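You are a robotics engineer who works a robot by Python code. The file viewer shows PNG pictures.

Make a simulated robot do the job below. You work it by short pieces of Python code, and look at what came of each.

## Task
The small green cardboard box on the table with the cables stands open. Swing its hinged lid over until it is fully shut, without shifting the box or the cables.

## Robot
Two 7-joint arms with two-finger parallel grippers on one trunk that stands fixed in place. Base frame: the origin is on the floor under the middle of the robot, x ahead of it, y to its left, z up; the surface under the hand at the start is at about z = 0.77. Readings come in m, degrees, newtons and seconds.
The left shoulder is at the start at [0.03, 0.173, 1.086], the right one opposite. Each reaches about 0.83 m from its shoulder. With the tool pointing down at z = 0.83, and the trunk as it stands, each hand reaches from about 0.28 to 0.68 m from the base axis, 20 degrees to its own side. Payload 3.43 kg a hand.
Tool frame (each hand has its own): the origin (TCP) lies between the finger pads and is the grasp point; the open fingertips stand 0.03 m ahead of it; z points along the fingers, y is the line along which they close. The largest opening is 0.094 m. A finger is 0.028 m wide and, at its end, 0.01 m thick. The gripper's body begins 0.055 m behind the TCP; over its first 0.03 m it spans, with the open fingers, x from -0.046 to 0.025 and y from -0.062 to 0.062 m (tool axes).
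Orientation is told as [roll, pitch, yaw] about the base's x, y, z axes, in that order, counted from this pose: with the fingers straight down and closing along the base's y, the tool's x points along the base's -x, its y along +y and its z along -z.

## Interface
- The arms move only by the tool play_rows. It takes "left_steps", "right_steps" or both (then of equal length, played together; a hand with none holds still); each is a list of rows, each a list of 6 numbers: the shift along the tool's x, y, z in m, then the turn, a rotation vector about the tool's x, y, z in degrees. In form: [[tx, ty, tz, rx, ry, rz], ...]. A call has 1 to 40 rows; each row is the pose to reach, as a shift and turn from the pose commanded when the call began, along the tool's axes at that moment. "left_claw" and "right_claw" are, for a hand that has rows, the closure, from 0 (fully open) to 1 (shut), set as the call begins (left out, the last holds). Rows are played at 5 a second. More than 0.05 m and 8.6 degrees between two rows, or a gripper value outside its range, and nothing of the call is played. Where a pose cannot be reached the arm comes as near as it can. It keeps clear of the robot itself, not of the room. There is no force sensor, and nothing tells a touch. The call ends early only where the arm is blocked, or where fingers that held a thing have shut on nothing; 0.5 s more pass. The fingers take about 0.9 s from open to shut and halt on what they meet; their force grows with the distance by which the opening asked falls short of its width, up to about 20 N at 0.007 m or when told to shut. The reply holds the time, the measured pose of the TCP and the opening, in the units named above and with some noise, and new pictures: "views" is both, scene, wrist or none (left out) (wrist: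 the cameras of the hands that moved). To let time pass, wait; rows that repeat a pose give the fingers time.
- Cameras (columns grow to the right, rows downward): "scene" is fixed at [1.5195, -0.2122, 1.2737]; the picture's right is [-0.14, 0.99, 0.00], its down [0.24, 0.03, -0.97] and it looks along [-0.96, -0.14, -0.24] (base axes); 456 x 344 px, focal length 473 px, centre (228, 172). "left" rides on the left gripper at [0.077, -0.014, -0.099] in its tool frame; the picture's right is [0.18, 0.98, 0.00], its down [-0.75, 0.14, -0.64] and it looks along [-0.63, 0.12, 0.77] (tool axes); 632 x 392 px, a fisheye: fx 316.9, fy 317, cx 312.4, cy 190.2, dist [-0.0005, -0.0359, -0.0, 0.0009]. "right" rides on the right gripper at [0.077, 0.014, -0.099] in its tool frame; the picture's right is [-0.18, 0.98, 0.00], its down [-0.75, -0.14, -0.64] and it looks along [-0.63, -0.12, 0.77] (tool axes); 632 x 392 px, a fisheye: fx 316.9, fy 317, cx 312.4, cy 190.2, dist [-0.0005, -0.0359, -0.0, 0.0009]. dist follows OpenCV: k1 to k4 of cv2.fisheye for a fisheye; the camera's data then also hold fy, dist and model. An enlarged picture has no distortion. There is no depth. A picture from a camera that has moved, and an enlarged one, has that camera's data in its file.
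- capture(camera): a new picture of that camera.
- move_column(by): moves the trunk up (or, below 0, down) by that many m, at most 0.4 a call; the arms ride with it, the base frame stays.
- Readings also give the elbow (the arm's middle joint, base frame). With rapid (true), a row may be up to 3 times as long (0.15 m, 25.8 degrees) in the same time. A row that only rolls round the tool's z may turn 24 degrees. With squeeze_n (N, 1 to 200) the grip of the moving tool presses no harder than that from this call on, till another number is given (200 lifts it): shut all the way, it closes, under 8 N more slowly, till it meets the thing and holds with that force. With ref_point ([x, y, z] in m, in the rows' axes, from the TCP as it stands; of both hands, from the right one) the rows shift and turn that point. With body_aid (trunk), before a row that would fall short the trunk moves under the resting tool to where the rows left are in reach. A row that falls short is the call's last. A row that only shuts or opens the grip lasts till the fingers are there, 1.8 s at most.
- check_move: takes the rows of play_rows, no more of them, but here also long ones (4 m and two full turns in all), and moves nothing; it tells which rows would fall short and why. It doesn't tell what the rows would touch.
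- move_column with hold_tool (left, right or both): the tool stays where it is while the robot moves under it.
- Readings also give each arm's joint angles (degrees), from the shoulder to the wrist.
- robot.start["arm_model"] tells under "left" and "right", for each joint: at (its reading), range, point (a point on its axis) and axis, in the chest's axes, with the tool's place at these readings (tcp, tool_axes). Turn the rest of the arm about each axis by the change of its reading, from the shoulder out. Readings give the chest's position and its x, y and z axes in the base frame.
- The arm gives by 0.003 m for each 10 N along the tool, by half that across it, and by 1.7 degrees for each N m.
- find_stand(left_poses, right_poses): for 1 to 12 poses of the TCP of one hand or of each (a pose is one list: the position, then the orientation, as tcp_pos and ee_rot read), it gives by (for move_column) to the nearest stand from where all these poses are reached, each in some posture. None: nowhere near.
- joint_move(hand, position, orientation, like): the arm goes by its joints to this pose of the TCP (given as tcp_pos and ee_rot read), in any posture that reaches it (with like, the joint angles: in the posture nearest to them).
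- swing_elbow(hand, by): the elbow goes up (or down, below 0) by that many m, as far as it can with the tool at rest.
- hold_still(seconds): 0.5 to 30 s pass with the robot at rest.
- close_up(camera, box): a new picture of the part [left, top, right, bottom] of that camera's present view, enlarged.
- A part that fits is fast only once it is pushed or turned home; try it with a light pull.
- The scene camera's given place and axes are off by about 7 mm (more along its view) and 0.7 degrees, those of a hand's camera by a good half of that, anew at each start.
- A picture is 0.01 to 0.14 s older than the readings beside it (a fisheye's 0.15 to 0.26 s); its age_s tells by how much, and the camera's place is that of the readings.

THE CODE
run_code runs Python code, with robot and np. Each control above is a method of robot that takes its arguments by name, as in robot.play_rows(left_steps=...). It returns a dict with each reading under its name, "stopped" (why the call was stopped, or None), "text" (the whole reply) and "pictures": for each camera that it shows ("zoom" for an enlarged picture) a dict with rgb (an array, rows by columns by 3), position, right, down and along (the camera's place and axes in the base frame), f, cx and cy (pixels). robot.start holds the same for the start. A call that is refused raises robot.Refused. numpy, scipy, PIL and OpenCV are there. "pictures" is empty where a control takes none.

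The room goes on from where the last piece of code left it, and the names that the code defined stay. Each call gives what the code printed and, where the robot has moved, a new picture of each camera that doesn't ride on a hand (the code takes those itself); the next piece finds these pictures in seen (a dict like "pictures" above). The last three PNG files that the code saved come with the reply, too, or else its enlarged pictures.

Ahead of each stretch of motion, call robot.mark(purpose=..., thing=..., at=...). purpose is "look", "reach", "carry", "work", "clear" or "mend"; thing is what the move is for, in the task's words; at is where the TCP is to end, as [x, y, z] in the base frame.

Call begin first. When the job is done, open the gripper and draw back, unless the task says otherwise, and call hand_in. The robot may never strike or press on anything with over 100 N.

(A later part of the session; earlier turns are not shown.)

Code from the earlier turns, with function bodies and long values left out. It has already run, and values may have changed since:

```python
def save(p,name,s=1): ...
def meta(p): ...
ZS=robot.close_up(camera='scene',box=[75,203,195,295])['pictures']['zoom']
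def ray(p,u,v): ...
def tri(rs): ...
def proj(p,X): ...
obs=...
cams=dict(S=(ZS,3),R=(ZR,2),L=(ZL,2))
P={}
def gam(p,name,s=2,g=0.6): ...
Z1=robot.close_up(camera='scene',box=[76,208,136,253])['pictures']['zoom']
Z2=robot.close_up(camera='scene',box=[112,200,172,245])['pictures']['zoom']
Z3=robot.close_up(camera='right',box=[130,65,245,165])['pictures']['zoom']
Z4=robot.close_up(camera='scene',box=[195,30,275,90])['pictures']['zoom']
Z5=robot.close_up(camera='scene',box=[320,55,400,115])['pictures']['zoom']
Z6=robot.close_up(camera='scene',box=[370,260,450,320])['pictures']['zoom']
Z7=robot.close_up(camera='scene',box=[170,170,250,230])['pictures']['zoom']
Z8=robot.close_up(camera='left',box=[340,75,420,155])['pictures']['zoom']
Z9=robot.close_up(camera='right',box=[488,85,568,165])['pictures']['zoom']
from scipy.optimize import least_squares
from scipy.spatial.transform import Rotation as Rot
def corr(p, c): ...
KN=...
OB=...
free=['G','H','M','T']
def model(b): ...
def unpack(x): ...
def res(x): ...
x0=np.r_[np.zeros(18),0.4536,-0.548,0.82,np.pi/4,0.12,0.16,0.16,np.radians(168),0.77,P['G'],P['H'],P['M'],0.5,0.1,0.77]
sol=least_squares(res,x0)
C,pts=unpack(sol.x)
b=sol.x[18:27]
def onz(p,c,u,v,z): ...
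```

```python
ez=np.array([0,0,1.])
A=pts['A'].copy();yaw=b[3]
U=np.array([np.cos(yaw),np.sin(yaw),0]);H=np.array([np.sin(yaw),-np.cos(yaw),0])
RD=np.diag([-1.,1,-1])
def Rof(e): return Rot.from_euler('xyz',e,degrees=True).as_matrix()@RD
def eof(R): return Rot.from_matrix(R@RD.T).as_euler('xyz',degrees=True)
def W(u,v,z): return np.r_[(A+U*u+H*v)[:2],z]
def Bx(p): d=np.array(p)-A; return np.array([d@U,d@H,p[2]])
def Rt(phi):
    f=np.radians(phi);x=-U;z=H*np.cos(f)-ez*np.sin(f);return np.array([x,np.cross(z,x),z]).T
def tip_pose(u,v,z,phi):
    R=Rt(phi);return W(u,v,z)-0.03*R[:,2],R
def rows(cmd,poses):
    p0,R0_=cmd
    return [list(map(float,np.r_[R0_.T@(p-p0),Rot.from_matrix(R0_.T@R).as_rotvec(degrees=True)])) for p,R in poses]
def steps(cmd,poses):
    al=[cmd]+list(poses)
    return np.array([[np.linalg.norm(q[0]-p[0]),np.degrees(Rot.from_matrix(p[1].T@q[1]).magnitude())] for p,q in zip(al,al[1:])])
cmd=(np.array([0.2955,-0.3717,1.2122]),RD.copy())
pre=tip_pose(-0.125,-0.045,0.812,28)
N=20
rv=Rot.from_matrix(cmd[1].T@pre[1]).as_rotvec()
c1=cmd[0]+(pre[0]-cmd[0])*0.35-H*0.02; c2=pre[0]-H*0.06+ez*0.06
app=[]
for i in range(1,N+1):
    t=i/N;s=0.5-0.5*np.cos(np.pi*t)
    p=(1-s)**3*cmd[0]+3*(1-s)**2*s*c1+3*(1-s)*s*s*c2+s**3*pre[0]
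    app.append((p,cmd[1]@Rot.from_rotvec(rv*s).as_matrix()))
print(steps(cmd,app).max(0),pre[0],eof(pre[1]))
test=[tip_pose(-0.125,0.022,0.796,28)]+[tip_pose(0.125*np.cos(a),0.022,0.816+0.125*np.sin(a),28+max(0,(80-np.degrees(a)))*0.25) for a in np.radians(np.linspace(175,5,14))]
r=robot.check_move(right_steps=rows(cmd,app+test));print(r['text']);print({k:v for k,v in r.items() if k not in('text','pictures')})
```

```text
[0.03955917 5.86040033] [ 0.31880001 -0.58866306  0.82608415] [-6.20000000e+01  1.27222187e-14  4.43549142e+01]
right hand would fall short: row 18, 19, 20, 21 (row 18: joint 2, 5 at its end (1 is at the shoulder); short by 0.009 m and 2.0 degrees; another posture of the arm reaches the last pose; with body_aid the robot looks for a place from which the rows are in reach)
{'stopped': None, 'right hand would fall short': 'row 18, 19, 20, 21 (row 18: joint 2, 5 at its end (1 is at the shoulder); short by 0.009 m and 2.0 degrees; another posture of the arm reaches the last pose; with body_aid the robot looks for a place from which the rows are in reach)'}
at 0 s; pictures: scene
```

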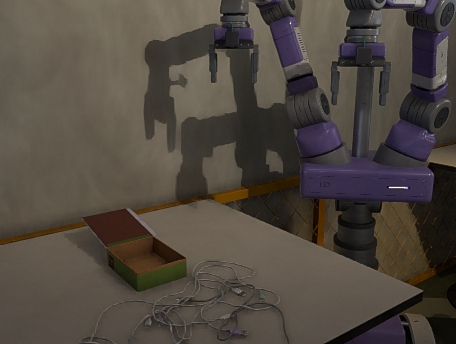

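```python
AM=robot.start['arm_model']['right']
q0=np.array(AM['at']);rng=np.array(AM['range']);JP=np.array(AM['point']);JA=np.array(AM['axis']);JA=JA/np.linalg.norm(JA,axis=1)[:,None]
CH=np.array(robot.start['chest position'])
def fk(q,dz=0):
    R=np.eye(3);t=np.zeros(3);J=[];AX=[]
    for i in range(7):
        J.append(R@JP[i]+t);AX.append(R@JA[i])
        Ri=Rot.from_rotvec(JA[i]*np.radians(q[i]-q0[i])).as_matrix()
        t=t+R@(JP[i]-Ri@JP[i]);R=R@Ri
    o=CH+ez*dz
    return R@np.array(AM['tcp'])+t+o,R@np.array(AM['tool_axes']).T,np.array(J)+o,np.array(AX)
def ik(q,pose,dz=0,it=60):
    q=q.copy()
    for _ in range(it):
        p,R,J,AX=fk(q,dz)
        e=np.r_[pose[0]-p,0.3*Rot.from_matrix(pose[1]@R.T).as_rotvec()]
        if np.linalg.norm(e)<1e-4:break
        Jm=np.vstack([np.cross(AX,p-J).T,0.3*AX.T])
        dq=Jm.T@np.linalg.solve(Jm@Jm.T+1e-4*np.eye(6),e)
        dq*=min(1,0.05/np.abs(dq).max())
        q=np.clip(q+np.degrees(dq),rng[:,0],rng[:,1])
    return q,np.linalg.norm(e),J
def sim(q,poses,dz=0,every=2):
    for i,ps in enumerate(poses):
        q,e,J=ik(q,ps,dz)
        if i%every==every-1:print(i+1,q.round(0),round(e,4),'elbow',Bx(J[3]).round(3))
    return q
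def approach(cmd,pre,N=20):
    rv=Rot.from_matrix(cmd[1].T@pre[1]).as_rotvec()
    c1=cmd[0]+(pre[0]-cmd[0])*0.35-H*0.02; c2=pre[0]-H*0.06+ez*0.05
    out=[]
    for i in range(1,N+1):
        t=i/N;s=0.5-0.5*np.cos(np.pi*t)
        p=(1-s)**3*cmd[0]+3*(1-s)**2*s*c1+3*(1-s)*s*s*c2+s**3*pre[0]
        out.append((p,cmd[1]@Rot.from_rotvec(rv*s).as_matrix()))
    return out
np.set_printoptions(suppress=True,linewidth=150)
for dz in (0,-0.1,-0.19):
    print('dz',dz);sim(q0,approach((cmd[0]+ez*dz,cmd[1]),pre)+test,dz,3)
print(robot.find_stand(right_poses=[list(map(float,np.r_[p,eof(R)])) for p,R in [pre]+test[::2]])['text'])
```

```text
dz 0
3 [ 18. -11.   1. 101. -22.  82. -18.] 0.0 elbow [-0.131 -0.514  1.391]
6 [ 20. -13.  -3. 115. -31.  62. -21.] 0.0 elbow [-0.136 -0.521  1.391]
9 [ 29.  -7.  -8. 131. -58.  29. -11.] 0.0 elbow [-0.124 -0.49   1.388]
12 [  46.   12.   -6.  135. -159.   27.   73.] 0.0 elbow [-0.116 -0.394  1.347]
15 [ 107.   48.   57.  129. -164.   51.   35.] 0.0265 elbow [-0.284 -0.382  1.191]
18 [ 121.   95.   84.  123. -164.   55.  -21.] 0.0441 elbow [-0.323 -0.476  0.955]
21 [ 109.  118.  105.  106. -164.   51.  -55.] 0.0141 elbow [-0.238 -0.457  0.853]
24 [ 105.  111.  111.  113. -161.   64.  -53.] 0.0 elbow [-0.251 -0.425  0.884]
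27 [  95.  106.  113.  117. -163.   77.  -47.] 0.0 elbow [-0.228 -0.375  0.904]
30 [  85.   98.  104.  114. -164.   83.  -33.] 0.0 elbow [-0.198 -0.323  0.944]
33 [  74.  100.  101.  103. -161.   88.  -31.] 0.0001 elbow [-0.141 -0.297  0.939]
dz -0.1
3 [ 18. -11.   1. 100. -22.  83. -18.] 0.0 elbow [-0.131 -0.514  1.291]
6 [ 19. -13.  -2. 112. -30.  66. -22.] 0.0001 elbow [-0.138 -0.525  1.291]
9 [ 25. -12.  -8. 125. -48.  39. -22.] 0.0 elbow [-0.135 -0.52   1.291]
12 [  35.   -2.  -12.  133. -124.   16.   38.] 0.0 elbow [-0.121 -0.465  1.281]
15 [  77.   13.   22.  133. -164.   35.   72.] 0.0645 elbow [-0.154 -0.401  1.238]
18 [ 120.   53.   77.  129. -164.   49.   16.] 0.0011 elbow [-0.318 -0.428  1.078]
21 [ 111.   64.   77.  113. -162.   45.    3.] 0.0 elbow [-0.312 -0.393  1.014]
24 [ 112.   51.   84.  116. -147.   45.    2.] 0.0 elbow [-0.296 -0.397  1.088]
27 [ 104.   43.   87.  116. -137.   51.    2.] 0.0001 elbow [-0.259 -0.375  1.127]
30 [  87.   44.   81.  113. -132.   61.    3.] 0.0 elbow [-0.209 -0.329  1.123]
33 [  71.   51.   74.  103. -124.   67.   -2.] 0.0 elbow [-0.158 -0.286  1.09 ]
dz -0.19
3 [ 18. -11.   1.  99. -22.  84. -18.] 0.0 elbow [-0.131 -0.514  1.201]
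6 [ 19. -14.  -1. 108. -29.  70. -23.] 0.0 elbow [-0.139 -0.528  1.201]
9 [ 22. -16.  -7. 120. -43.  48. -27.] 0.0 elbow [-0.143 -0.537  1.201]
12 [ 33. -11. -10. 128. -73.  20. -13.] 0.0001 elbow [-0.131 -0.516  1.202]
15 [  13.   -2.  -39.  131. -164.   19.   68.] 0.0185 elbow [-0.129 -0.468  1.19 ]
18 [  38.    5.  -20.  133. -164.   34.   86.] 0.1535 elbow [-0.119 -0.429  1.177]
21 [  76.   18.   23.  116. -164.   30.   70.] 0.1008 elbow [-0.16  -0.382  1.131]
24 [ 101.   11.   56.  113. -157.   19.   46.] 0.0 elbow [-0.161 -0.427  1.16 ]
27 [  85.    4.   50.  111. -124.   19.   21.] 0.0001 elbow [-0.125 -0.439  1.18 ]
30 [  72.   12.   54.  107. -107.   36.    5.] 0.0 elbow [-0.126 -0.404  1.161]
33 [ 59.  26.  54.  98. -99.  50.  -5.] 0.0 elbow [-0.113 -0.343  1.116]
by: 0.0
at 0 s; pictures: scene
```

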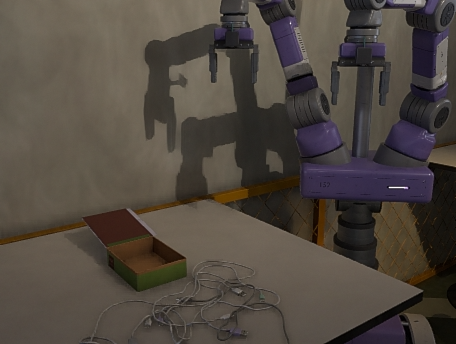

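```python
stage=tip_pose(-0.118,-0.075,0.865,30)
for seed in ([40,-25,0,120,0,-45,-90],[30,-25,-10,120,0,-45,-90],[50,-25,10,120,-20,-45,-70]):
    qs,e,J=ik(np.array(seed,float),stage,it=300)
    print('stage',qs.round(1),e,Bx(J[3]).round(3))
    for s in np.linspace(0,1,6):
        p,R,J,_=fk(q0+(qs-q0)*s);print('  ',Bx(p+0.03*R[:,2]).round(3),'cam',Bx(p+R@[0.077,0.014,-0.099]).round(3),'elbow',Bx(J[3]).round(3),'wrist',Bx(J[5]).round(3))
    sim(qs,[pre]+test,0,2)
```

```text
stage [ 47.7  30.3 -16.4 132.  -14.6 -58.5 -91.3] 3.6912047958623034e-07 [-0.114 -0.32   1.279]
   [ 0.01  -0.242  1.181] cam [-0.036 -0.306  1.31 ] elbow [-0.127 -0.507  1.391] wrist [ 0.01  -0.242  1.416]
   [ 0.029 -0.155  1.089] cam [-0.04  -0.232  1.199] elbow [-0.11  -0.466  1.385] wrist [ 0.005 -0.197  1.319]
   [ 0.022 -0.093  1.003] cam [-0.062 -0.18   1.094] elbow [-0.099 -0.425  1.369] wrist [-0.017 -0.179  1.218]
   [-0.01  -0.058  0.934] cam [-0.099 -0.155  1.007] elbow [-0.097 -0.385  1.346] wrist [-0.05  -0.189  1.125]
   [-0.059 -0.052  0.886] cam [-0.146 -0.159  0.946] elbow [-0.102 -0.35   1.316] wrist [-0.086 -0.224  1.044]
   [-0.118 -0.075  0.865] cam [-0.195 -0.194  0.917] elbow [-0.114 -0.32   1.279] wrist [-0.118 -0.278  0.983]
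2 [ 50.  48. -14. 106. -14. -52. -87.] 0.0001 elbow [-0.106 -0.271  1.193]
4 [ 47.  38. -15. 111. -13. -47. -88.] 0.0 elbow [-0.104 -0.294  1.244]
6 [ 41.  31. -15. 115.  -7. -43. -92.] 0.0001 elbow [-0.091 -0.317  1.283]
8 [ 32.  27. -16. 117.   4. -40. -99.] 0.0 elbow [-0.07  -0.332  1.304]
10 [  24.   29.  -17.  116.   16.  -40. -106.] 0.0 elbow [-0.041 -0.332  1.306]
12 [  16.   33.  -18.  111.   31.  -34. -114.] 0.0 elbow [-0.006 -0.327  1.298]
14 [  11.   41.  -21.  103.   43.  -27. -120.] 0.0 elbow [ 0.031 -0.316  1.275]
16 [  10.   49.  -23.   96.   51.  -19. -125.] 0.0 elbow [ 0.059 -0.303  1.24 ]
stage [ 38.1  32.3 -27.5 132.  -15.8 -60.  -84.9] 1.3611921364615252e-06 [-0.087 -0.313  1.279]
   [ 0.01  -0.242  1.181] cam [-0.036 -0.306  1.31 ] elbow [-0.127 -0.507  1.391] wrist [ 0.01  -0.242  1.416]
   [ 0.028 -0.154  1.085] cam [-0.039 -0.231  1.196] elbow [-0.109 -0.464  1.384] wrist [ 0.004 -0.195  1.315]
   [ 0.018 -0.091  0.998] cam [-0.061 -0.181  1.089] elbow [-0.096 -0.422  1.368] wrist [-0.017 -0.178  1.213]
   [-0.014 -0.057  0.927] cam [-0.099 -0.157  1.001] elbow [-0.088 -0.381  1.345] wrist [-0.048 -0.188  1.119]
   [-0.063 -0.052  0.881] cam [-0.147 -0.162  0.942] elbow [-0.085 -0.345  1.315] wrist [-0.084 -0.224  1.04 ]
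   [-0.118 -0.075  0.865] cam [-0.195 -0.194  0.917] elbow [-0.087 -0.313  1.279] wrist [-0.118 -0.278  0.983]
2 [ 43.  50. -24. 106. -14. -54. -80.] 0.0001 elbow [-0.077 -0.265  1.191]
4 [ 39.  40. -25. 111. -15. -49. -80.] 0.0 elbow [-0.077 -0.289  1.243]
6 [ 32.  32. -26. 115. -10. -43. -84.] 0.0 elbow [-0.066 -0.314  1.283]
8 [ 23.  29. -27. 117.   0. -40. -91.] 0.0 elbow [-0.046 -0.332  1.306]
10 [ 14.  31. -29. 116.  13. -39. -98.] 0.0 elbow [-0.015 -0.336  1.308]
12 [   6.   36.  -30.  111.   26.  -31. -104.] 0.0 elbow [ 0.023 -0.335  1.3  ]
14 [   3.   43.  -33.  103.   36.  -22. -107.] 0.0 elbow [ 0.061 -0.328  1.275]
16 [   3.   52.  -34.   96.   41.  -14. -109.] 0.0 elbow [ 0.087 -0.314  1.238]
stage [ 60.4  29.2  -1.9 132.  -12.9 -56.9 -99.2] 4.723374475758139e-05 [-0.147 -0.33   1.276]
   [ 0.01  -0.242  1.181] cam [-0.036 -0.306  1.31 ] elbow [-0.127 -0.507  1.391] wrist [ 0.01  -0.242  1.416]
   [ 0.031 -0.158  1.091] cam [-0.039 -0.232  1.201] elbow [-0.11  -0.468  1.385] wrist [ 0.006 -0.199  1.321]
   [ 0.026 -0.096  1.007] cam [-0.061 -0.178  1.097] elbow [-0.102 -0.426  1.369] wrist [-0.017 -0.18   1.221]
   [-0.003 -0.06   0.937] cam [-0.098 -0.152  1.01 ] elbow [-0.107 -0.387  1.345] wrist [-0.051 -0.189  1.128]
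   [-0.054 -0.052  0.889] cam [-0.145 -0.157  0.949] elbow [-0.122 -0.354  1.314] wrist [-0.087 -0.224  1.046]
   [-0.118 -0.075  0.865] cam [-0.195 -0.194  0.917] elbow [-0.147 -0.33   1.276] wrist [-0.118 -0.279  0.983]
2 [ 60.  47.  -1. 106. -13. -50. -97.] 0.0001 elbow [-0.143 -0.28   1.19 ]
4 [ 58.  37.  -1. 111. -11. -46. -98.] 0.0 elbow [-0.138 -0.302  1.241]
6 [  53.   30.   -1.  115.   -4.  -42. -102.] 0.0 elbow [-0.122 -0.322  1.279]
8 [  44.   26.   -1.  117.    8.  -40. -108.] 0.0 elbow [-0.099 -0.333  1.299]
10 [  36.   28.   -1.  116.   20.  -42. -115.] 0.0 elbow [-0.071 -0.328  1.3  ]
12 [  28.   32.   -3.  111.   35.  -38. -125.] 0.0 elbow [-0.039 -0.319  1.291]
14 [  23.   39.   -4.  103.   47.  -33. -133.] 0.0 elbow [-0.007 -0.304  1.268]
16 [  22.   47.   -7.   96.   57.  -27. -139.] 0.0 elbow [ 0.016 -0.288  1.235]
at 0 s; pictures: none, as the robot has not moved
```

```python
stage=tip_pose(-0.115,-0.085,0.885,30)
qs,e,J=ik(np.array([40,-25,0,120,0,-45,-90.]),stage,it=300);print(qs.round(1),e)
fl=lambda a:[float(x) for x in a]
robot.mark(purpose='reach',thing='hinged lid of the green cardboard box',at=fl(stage[0]))
r=robot.joint_move(hand='right',position=fl(stage[0]),orientation=fl(eof(stage[1])),like=fl(qs))
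print(r['text']);print(stage[0],eof(stage[1]))
R1=robot.capture(camera='right')['pictures']['right'];gam(R1,'r1.png',2,0.7)
```

```text
[ 47.2  25.8 -16.1 135.4 -14.2 -57.3 -92.5] 4.9682210357727944e-05
time: 3.9
left_tcp_pos: [0.4227, -0.0735, 1.1738]
left_ee_rot: [0.0, -0.1, 0.0]
left_finger_gap: 0.0938
left_joint angles: [-41.6, 36.2, -2.4, 70.0, -14.0, 86.9, 41.8]
left_elbow: [0.1947, 0.1203, 1.3583]
right_tcp_pos: [0.2976, -0.5544, 0.9002]
right_ee_rot: [-60.2, 0.0, 44.5]
right_finger_gap: 0.0942
right_joint angles: [45.2, 26.6, -18.6, 135.1, -14.9, -57.9, -91.1]
right_elbow: [0.1442, -0.3916, 1.2979]
trunk travel left (down, up): [-0.203, 0.207]
chest position: [0.0007, -0.0006, 1.0853]
chest axes: [[1.0, 0.0, -0.0001], [0.0, 1.0, -0.0001], [0.0001, 0.0001, 1.0]]
[ 0.29834111 -0.55343413  0.9       ] [-60.          -0.          44.35491422]
at 4 s; pictures: scene, r1.png
```

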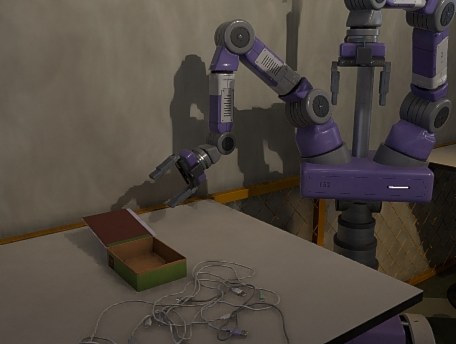

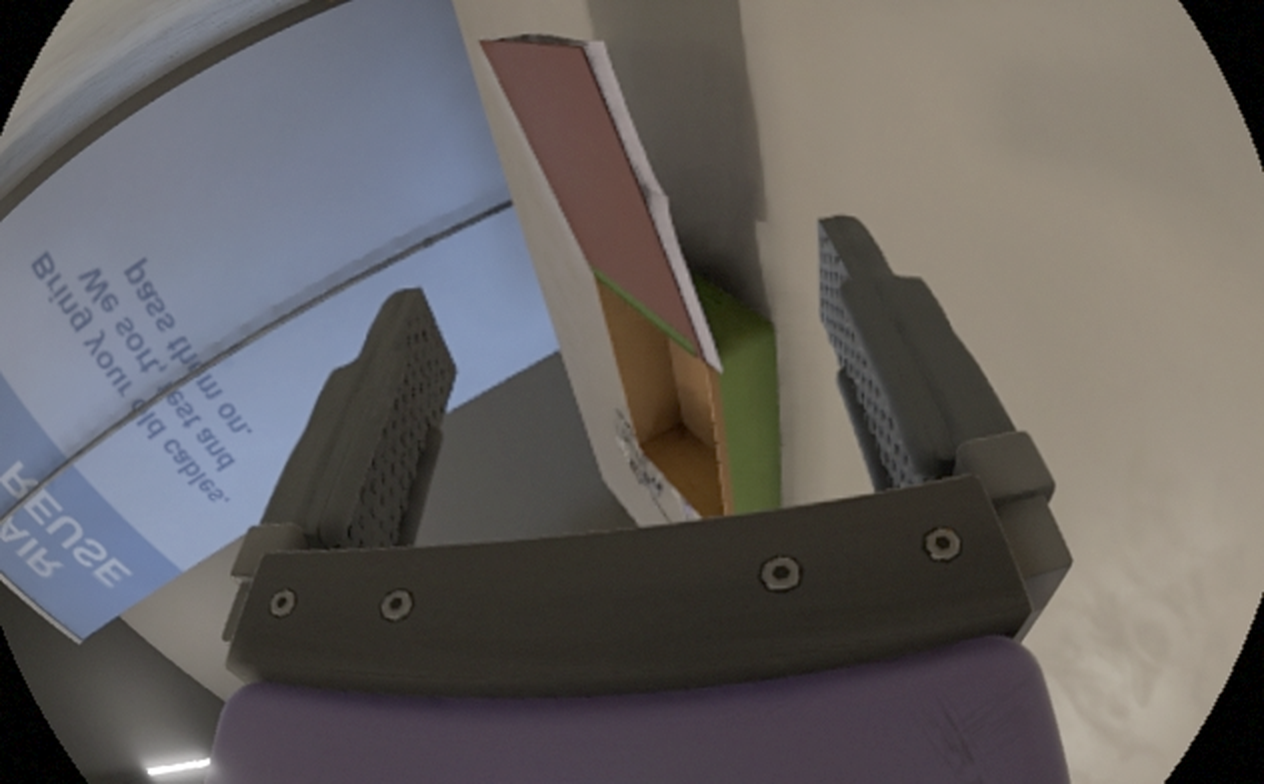

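```python
ZA=robot.close_up(camera='right',box=[215,5,425,215])['pictures']['zoom'];gam(ZA,'za.png',2,0.7)
for k in ['A','B','E','F','G','H','M']:print(k,(np.array(proj(corr(ZA,C['R']),pts[k]))*2).round(0))
print('Ab',(np.array(proj(corr(ZA,C['R']),np.r_[pts['A'][:2],b[8]]))*2).round(0))
ZB=robot.close_up(camera='scene',box=[135,135,240,214])['pictures']['zoom'];gam(ZB,'zb.png',3,0.6)
pm=np.array(r['right_tcp_pos']);Rm=Rof(r['right_ee_rot'])
for s in(-1,1):print((np.array(proj(corr(ZB,C['S']),pm+Rm@[0,s*0.047,0.03]))*3).round(0))
```

```text
A [ 784. 1086.]
B [498. 856.]
E [457. 203.]
F [163. 156.]
G [520. 179.]
H [ 824. 1114.]
M [686. 653.]
Ab [963. 990.]
[217. 582.]
[429. 913.]
at 4 s; pictures: za.png, zb.png
```

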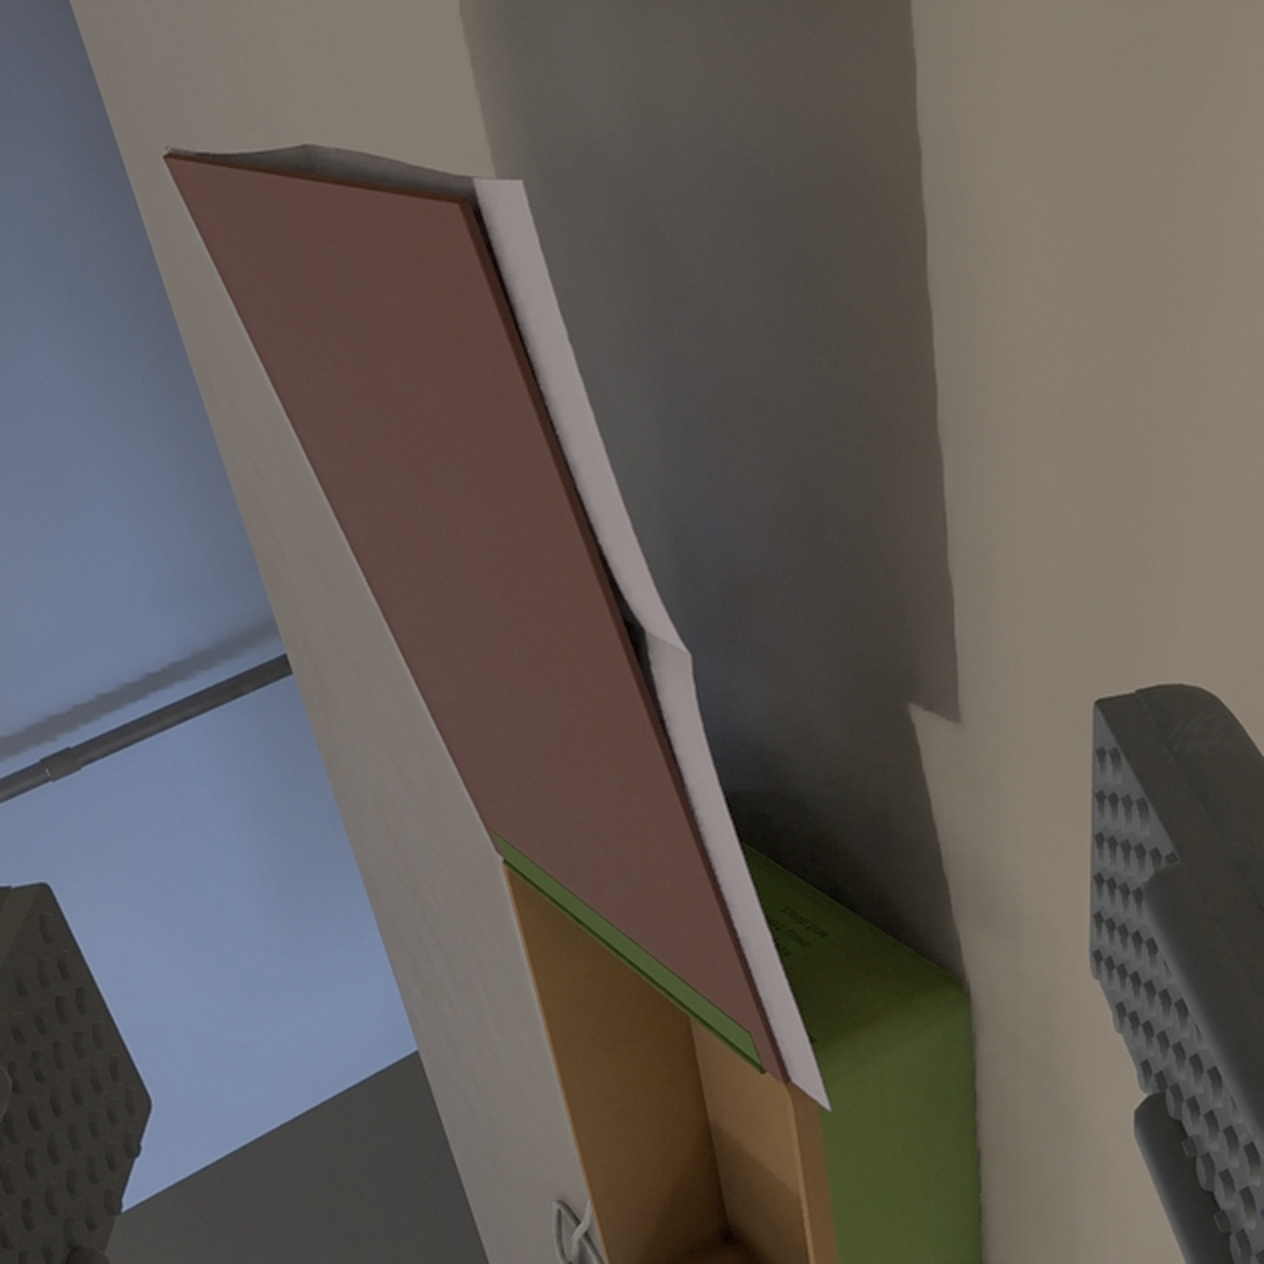

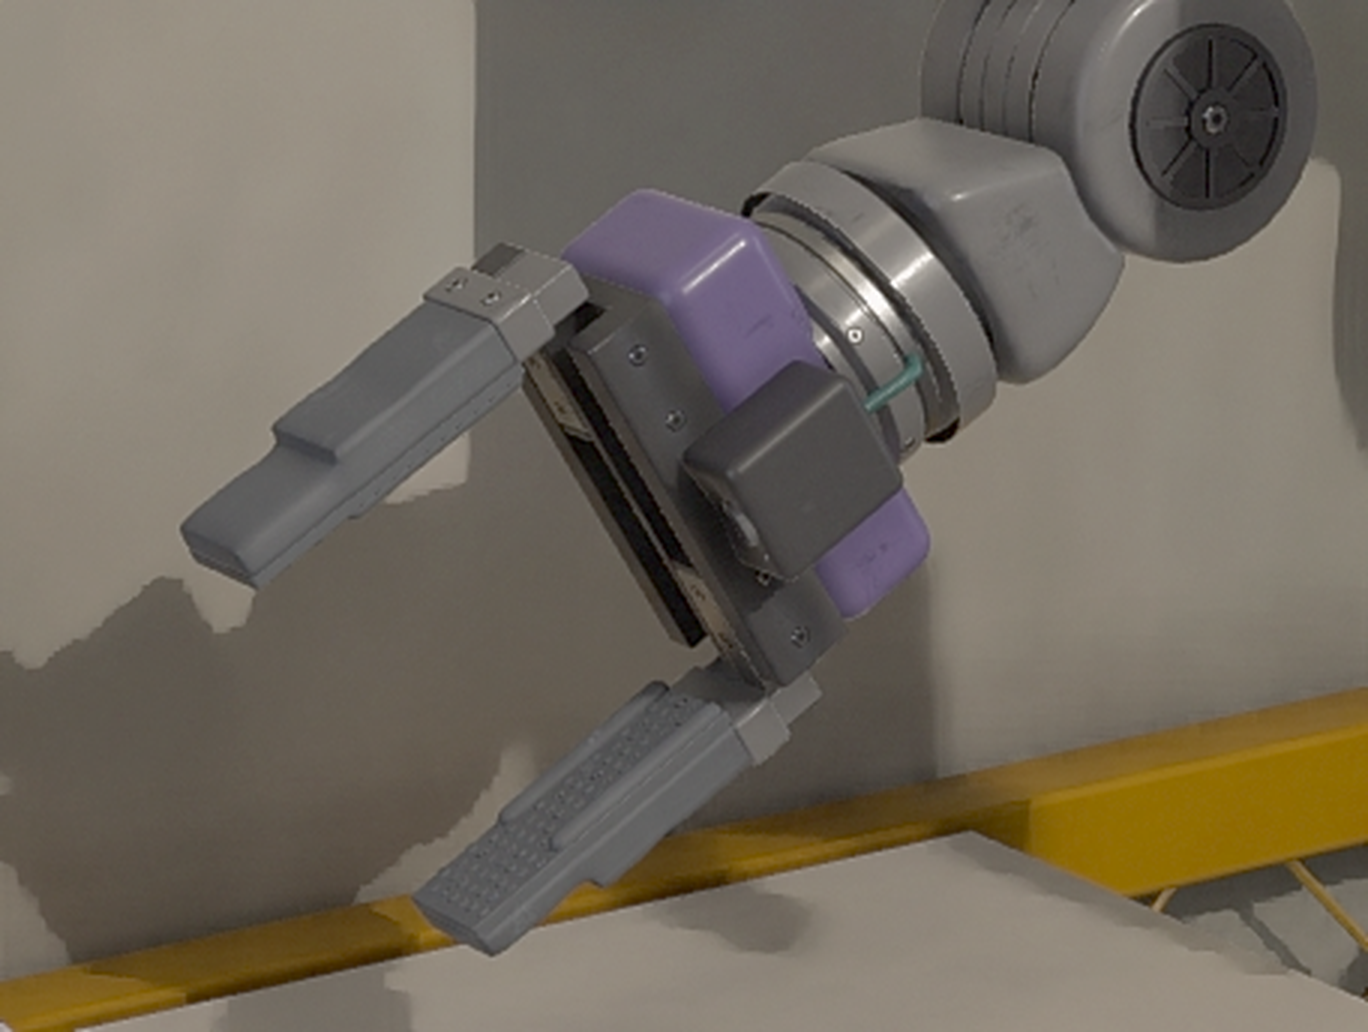

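```python
from scipy.interpolate import CubicSpline, PchipInterpolator
HZ=0.8165
# sample points of the shut fingers and the gripper body, tool axes
FP=np.array([[x,y*(0.010 if z>0.003 else 0.015),z] for z in np.linspace(-0.055,0.03,35) for x in(-0.014,0.014) for y in(-1,1)])
BP=np.array([[x,y,z] for x in(-0.025,0.025) for y in(-0.053,0.053) for z in(-0.055,-0.10)]+[[-0.046,y,-0.055] for y in(-0.02,0.02)])
def lid_angle(ps):
    Q=np.array([Bx(ps[0]+ps[1]@f) for f in FP]);Bq=np.array([Bx(ps[0]+ps[1]@f) for f in BP])
    m=Q[:,1]>-0.013
    if not m.any(): return None,None,Q[:,2].min().round(3),Bq[:,2].min().round(3),Bq[:,1].max().round(3)
    rr=np.hypot(Q[m,0],Q[m,2]-HZ);a=(np.degrees(np.arctan2(Q[m,2]-HZ,Q[m,0])-0.004/rr)+90)%360-90
    i=a.argmin();return a[i].round(1),rr[i].round(3),Q[:,2].min().round(3),Bq[:,2].min().round(3),Bq[:,1].max().round(3)
def arc(a,rad=0.125): a=np.radians(a);return [rad*np.cos(a),0.021,HZ+rad*np.sin(a)-0.011,28]
keys={0:[-0.115,-0.085,0.885,30],4:[-0.118,-0.075,0.862,29.5],8:[-0.122,-0.05,0.826,28.5],11:[-0.124,-0.015,0.803,28],14:[-0.125,0.017,0.797,28],16:arc(176),18:arc(165),20:arc(151),22:arc(138),24:arc(130),25:arc(129)}
ts=[-1]+list(keys)+[26];vs=[keys[0]]+list(keys.values())+[keys[25]]
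sp=PchipInterpolator(ts,np.array(vs))
seg1=[tip_pose(*sp(i)) for i in range(1,26)]
for i,ps in enumerate(seg1):print(i+1,sp(i+1).round(3),*lid_angle(ps))
cmd=stage
print(steps(cmd,seg1).max(0))
print(robot.check_move(right_steps=rows(cmd,seg1+[tip_pose(*arc(a)) for a in np.linspace(120,12,12)]))['text'])
```

```text
1 [-0.115 -0.084  0.883 29.953] None None 0.874 0.879 -0.131
2 [-0.116 -0.082  0.877 29.833] None None 0.868 0.873 -0.129
3 [-0.117 -0.079  0.87  29.672] None None 0.861 0.866 -0.126
4 [-0.118 -0.075  0.862 29.5  ] None None 0.853 0.858 -0.123
5 [-0.119 -0.071  0.854 29.287] None None 0.845 0.849 -0.119
6 [-0.12  -0.065  0.845 29.016] None None 0.836 0.839 -0.113
7 [-0.121 -0.058  0.835 28.736] None None 0.826 0.829 -0.107
8 [-0.122 -0.05   0.826 28.5  ] None None 0.817 0.82 -0.099
9 [-0.123 -0.04   0.817 28.282] None None 0.808 0.811 -0.089
10 [-0.123 -0.027  0.809 28.086] None None 0.8 0.802 -0.077
11 [-0.124 -0.015  0.803 28.   ] 179.7 0.11 0.794 0.796 -0.065
12 [-0.124 -0.002  0.8   28.   ] 178.2 0.11 0.791 0.793 -0.053
13 [-0.125  0.01   0.798 28.   ] 172.9 0.111 0.789 0.791 -0.04
14 [-0.125  0.017  0.797 28.   ] 171.5 0.112 0.788 0.79 -0.033
15 [-0.125  0.02   0.803 28.   ] 167.3 0.113 0.794 0.796 -0.03
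16 [-0.125  0.021  0.814 28.   ] 161.8 0.115 0.805 0.807 -0.029
17 [-0.123  0.021  0.825 28.   ] 156.5 0.118 0.816 0.818 -0.029
18 [-0.121  0.021  0.838 28.   ] 150.5 0.12 0.829 0.831 -0.029
19 [-0.116  0.021  0.852 28.   ] 143.7 0.124 0.843 0.845 -0.029
20 [-0.109  0.021  0.866 28.   ] 136.8 0.127 0.857 0.859 -0.029
21 [-0.101  0.021  0.879 28.   ] 130.3 0.13 0.87 0.872 -0.029
22 [-0.093  0.021  0.889 28.   ] 124.7 0.133 0.88 0.882 -0.029
23 [-0.085  0.021  0.897 28.   ] 120.3 0.135 0.888 0.89 -0.029
24 [-0.08   0.021  0.901 28.   ] 117.4 0.136 0.892 0.894 -0.029
25 [-0.079  0.021  0.903 28.   ] 116.5 0.137 0.894 0.896 -0.029
[0.01557406 0.27928459]
every row is in reach
at 4 s; pictures: scene
```

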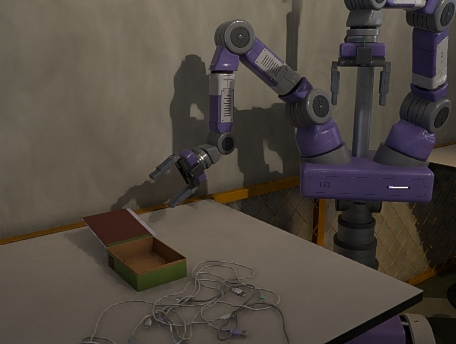

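```python
def spline(keys):
    n=max(keys);ts=[-1]+list(keys)+[n+1];vs=[keys[0]]+list(keys.values())+[keys[n]]
    sp=PchipInterpolator(ts,np.array(vs,float));return [tip_pose(*sp(i)) for i in range(1,n+1)]
def play(poses,**kw):
    global cmd,r
    r=robot.play_rows(right_steps=rows(cmd,poses),**kw);cmd=poses[-1]
    pm=np.array(r['right_tcp_pos']);Rm=Rof(r['right_ee_rot'])
    print('stopped',r['stopped'],'t',r['time'],'err',(pm-cmd[0]).round(4),'rot',r['right_ee_rot'],'tip',Bx(pm+0.03*Rm[:,2]).round(4),'gap',r['right_finger_gap'],'q',r['right_joint angles'],'elbow',Bx(r['right_elbow']).round(3))
under=[-0.125,0.019,0.797,28]
seg=spline({0:[-0.115,-0.085,0.885,30],4:[-0.118,-0.075,0.862,29.5],8:[-0.122,-0.05,0.826,28.5],11:[-0.124,-0.015,0.803,28],15:under})
robot.mark(purpose='reach',thing='hinged lid of the green cardboard box',at=fl(seg[-1][0]))
play(seg,right_claw=1)
R2=robot.capture(camera='right')['pictures']['right'];gam(R2,'r2.png',2,0.7)
ZB=robot.close_up(camera='scene',box=[70,175,230,295])['pictures']['zoom'];gam(ZB,'zb.png',2,0.6)
```

```text
stopped None t 7.1 err [-0.0009  0.0003  0.0003] rot [-62.0, 0.2, 44.3] tip [-0.1255  0.0181  0.7973] gap 0.0 q [48.9, 48.0, -15.6, 106.2, -13.7, -52.6, -86.6] elbow [-0.099 -0.274  1.197]
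at 7 s; pictures: scene, r2.png, zb.png
```

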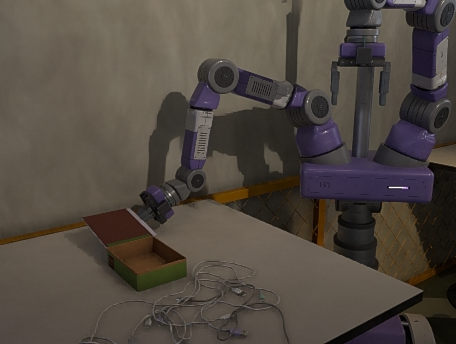

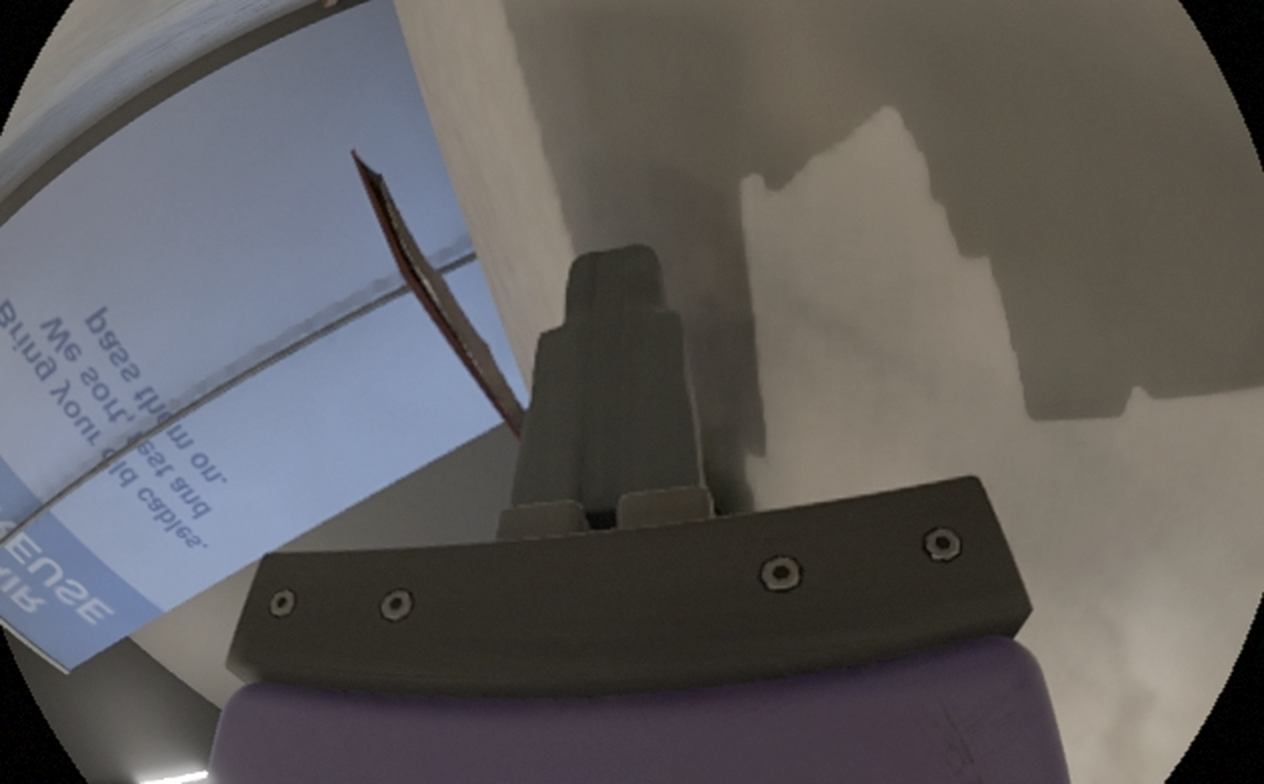

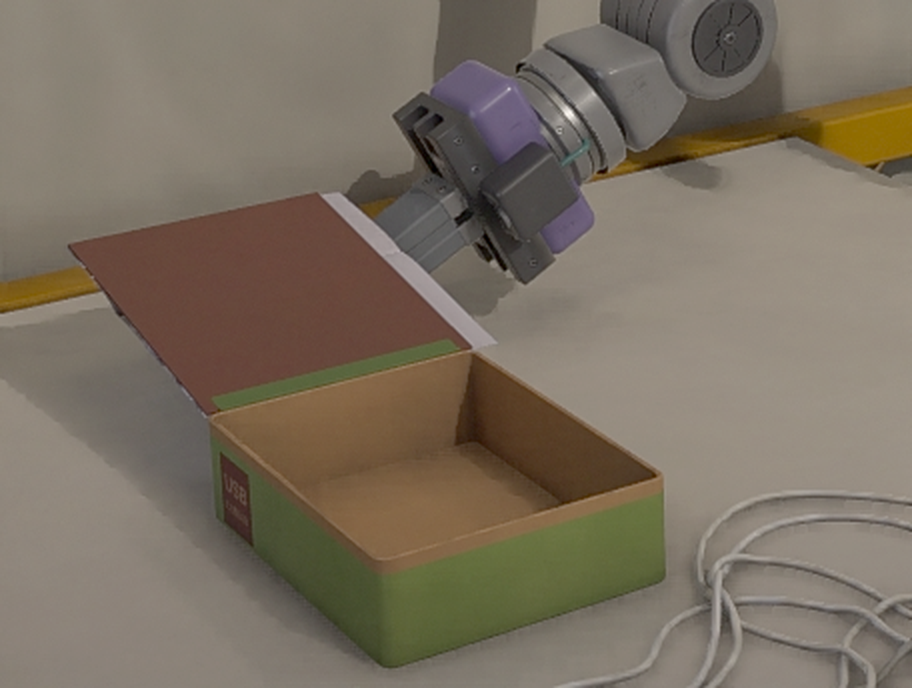

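```python
seg=spline({0:under,2:arc(178),4:arc(167),6:arc(154),8:arc(141),10:arc(130),11:arc(128)})
robot.mark(purpose='work',thing='hinged lid of the green cardboard box',at=fl(seg[-1][0]))
play(seg)
R2=robot.capture(camera='right')['pictures']['right'];gam(R2,'r2.png',2,0.7)
ZB2=robot.close_up(camera='scene',box=[70,175,230,295])['pictures']['zoom'];gam(ZB2,'zb2.png',2,0.6)
```

```text
stopped None t 9.6 err [0.     0.0006 0.0014] rot [-62.0, 0.2, 44.3] tip [-0.0766  0.0206  0.9054] gap 0.0 q [36.9, 31.2, -17.7, 115.5, -4.9, -42.9, -92.3] elbow [-0.079 -0.316  1.286]
at 10 s; pictures: scene, r2.png, zb2.png
```

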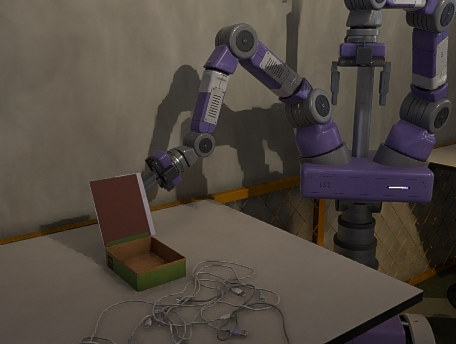

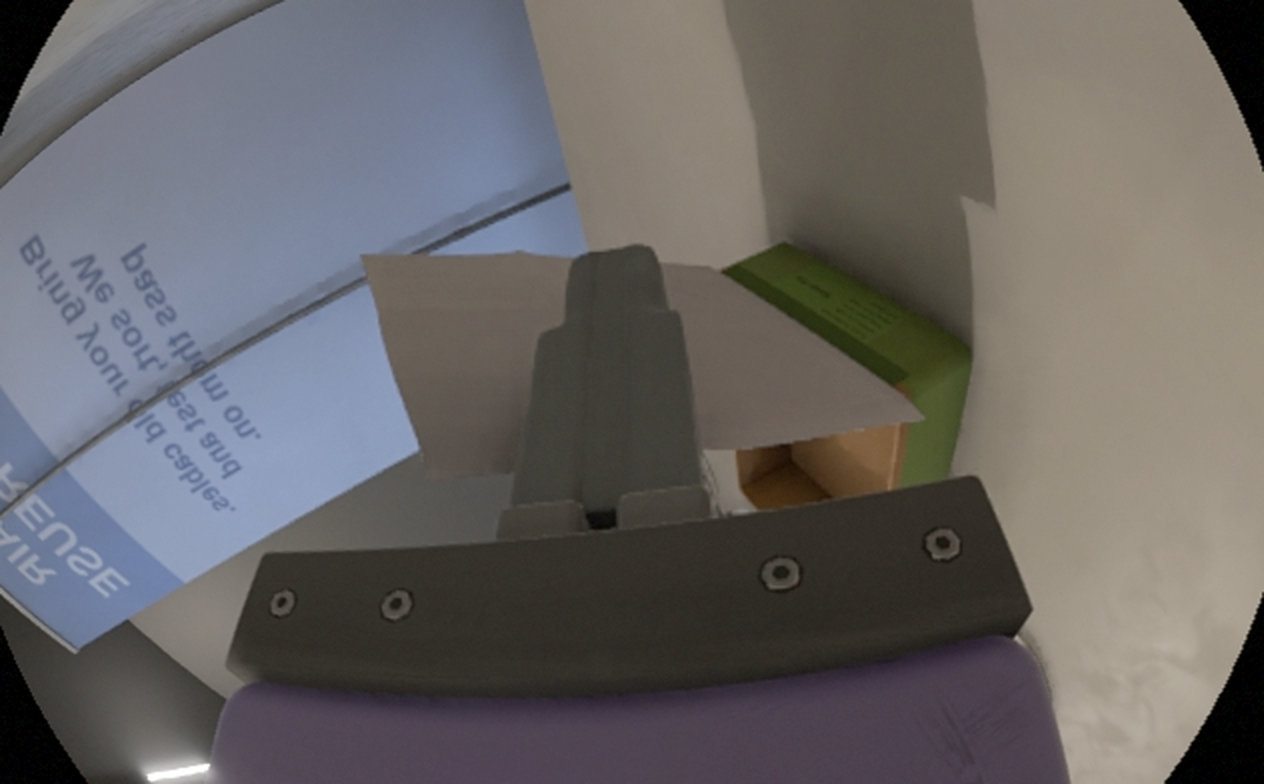

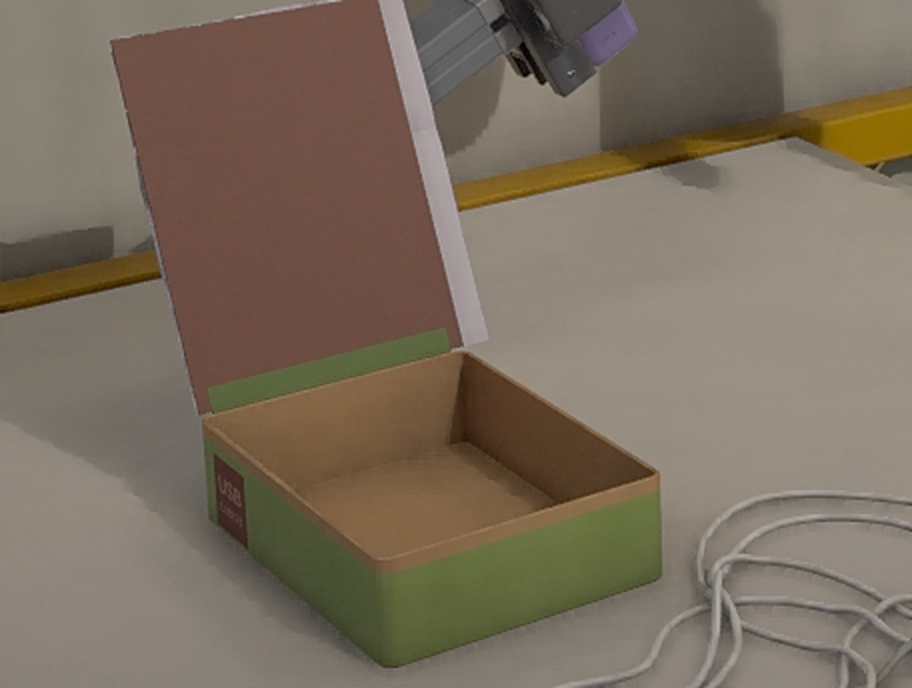

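```python
ZS2=robot.close_up(camera='scene',box=[75,203,195,295])['pictures']['zoom']; gam(ZS2,'zs2.png',3,0.7)
ZS3=robot.close_up(camera='scene',box=[75,150,195,242])['pictures']['zoom']; gam(ZS3,'zs3.png',3,0.7)
ZL2=robot.close_up(camera='left',box=[0,0,140,140])['pictures']['zoom']; gam(ZL2,'zl2.png',2,0.7)
print(lid_angle(cmd))
```

```text
(np.float64(115.6), np.float64(0.137), np.float64(0.895), np.float64(0.897), np.float64(-0.029))
at 10 s; pictures: zs2.png, zs3.png, zl2.png
```

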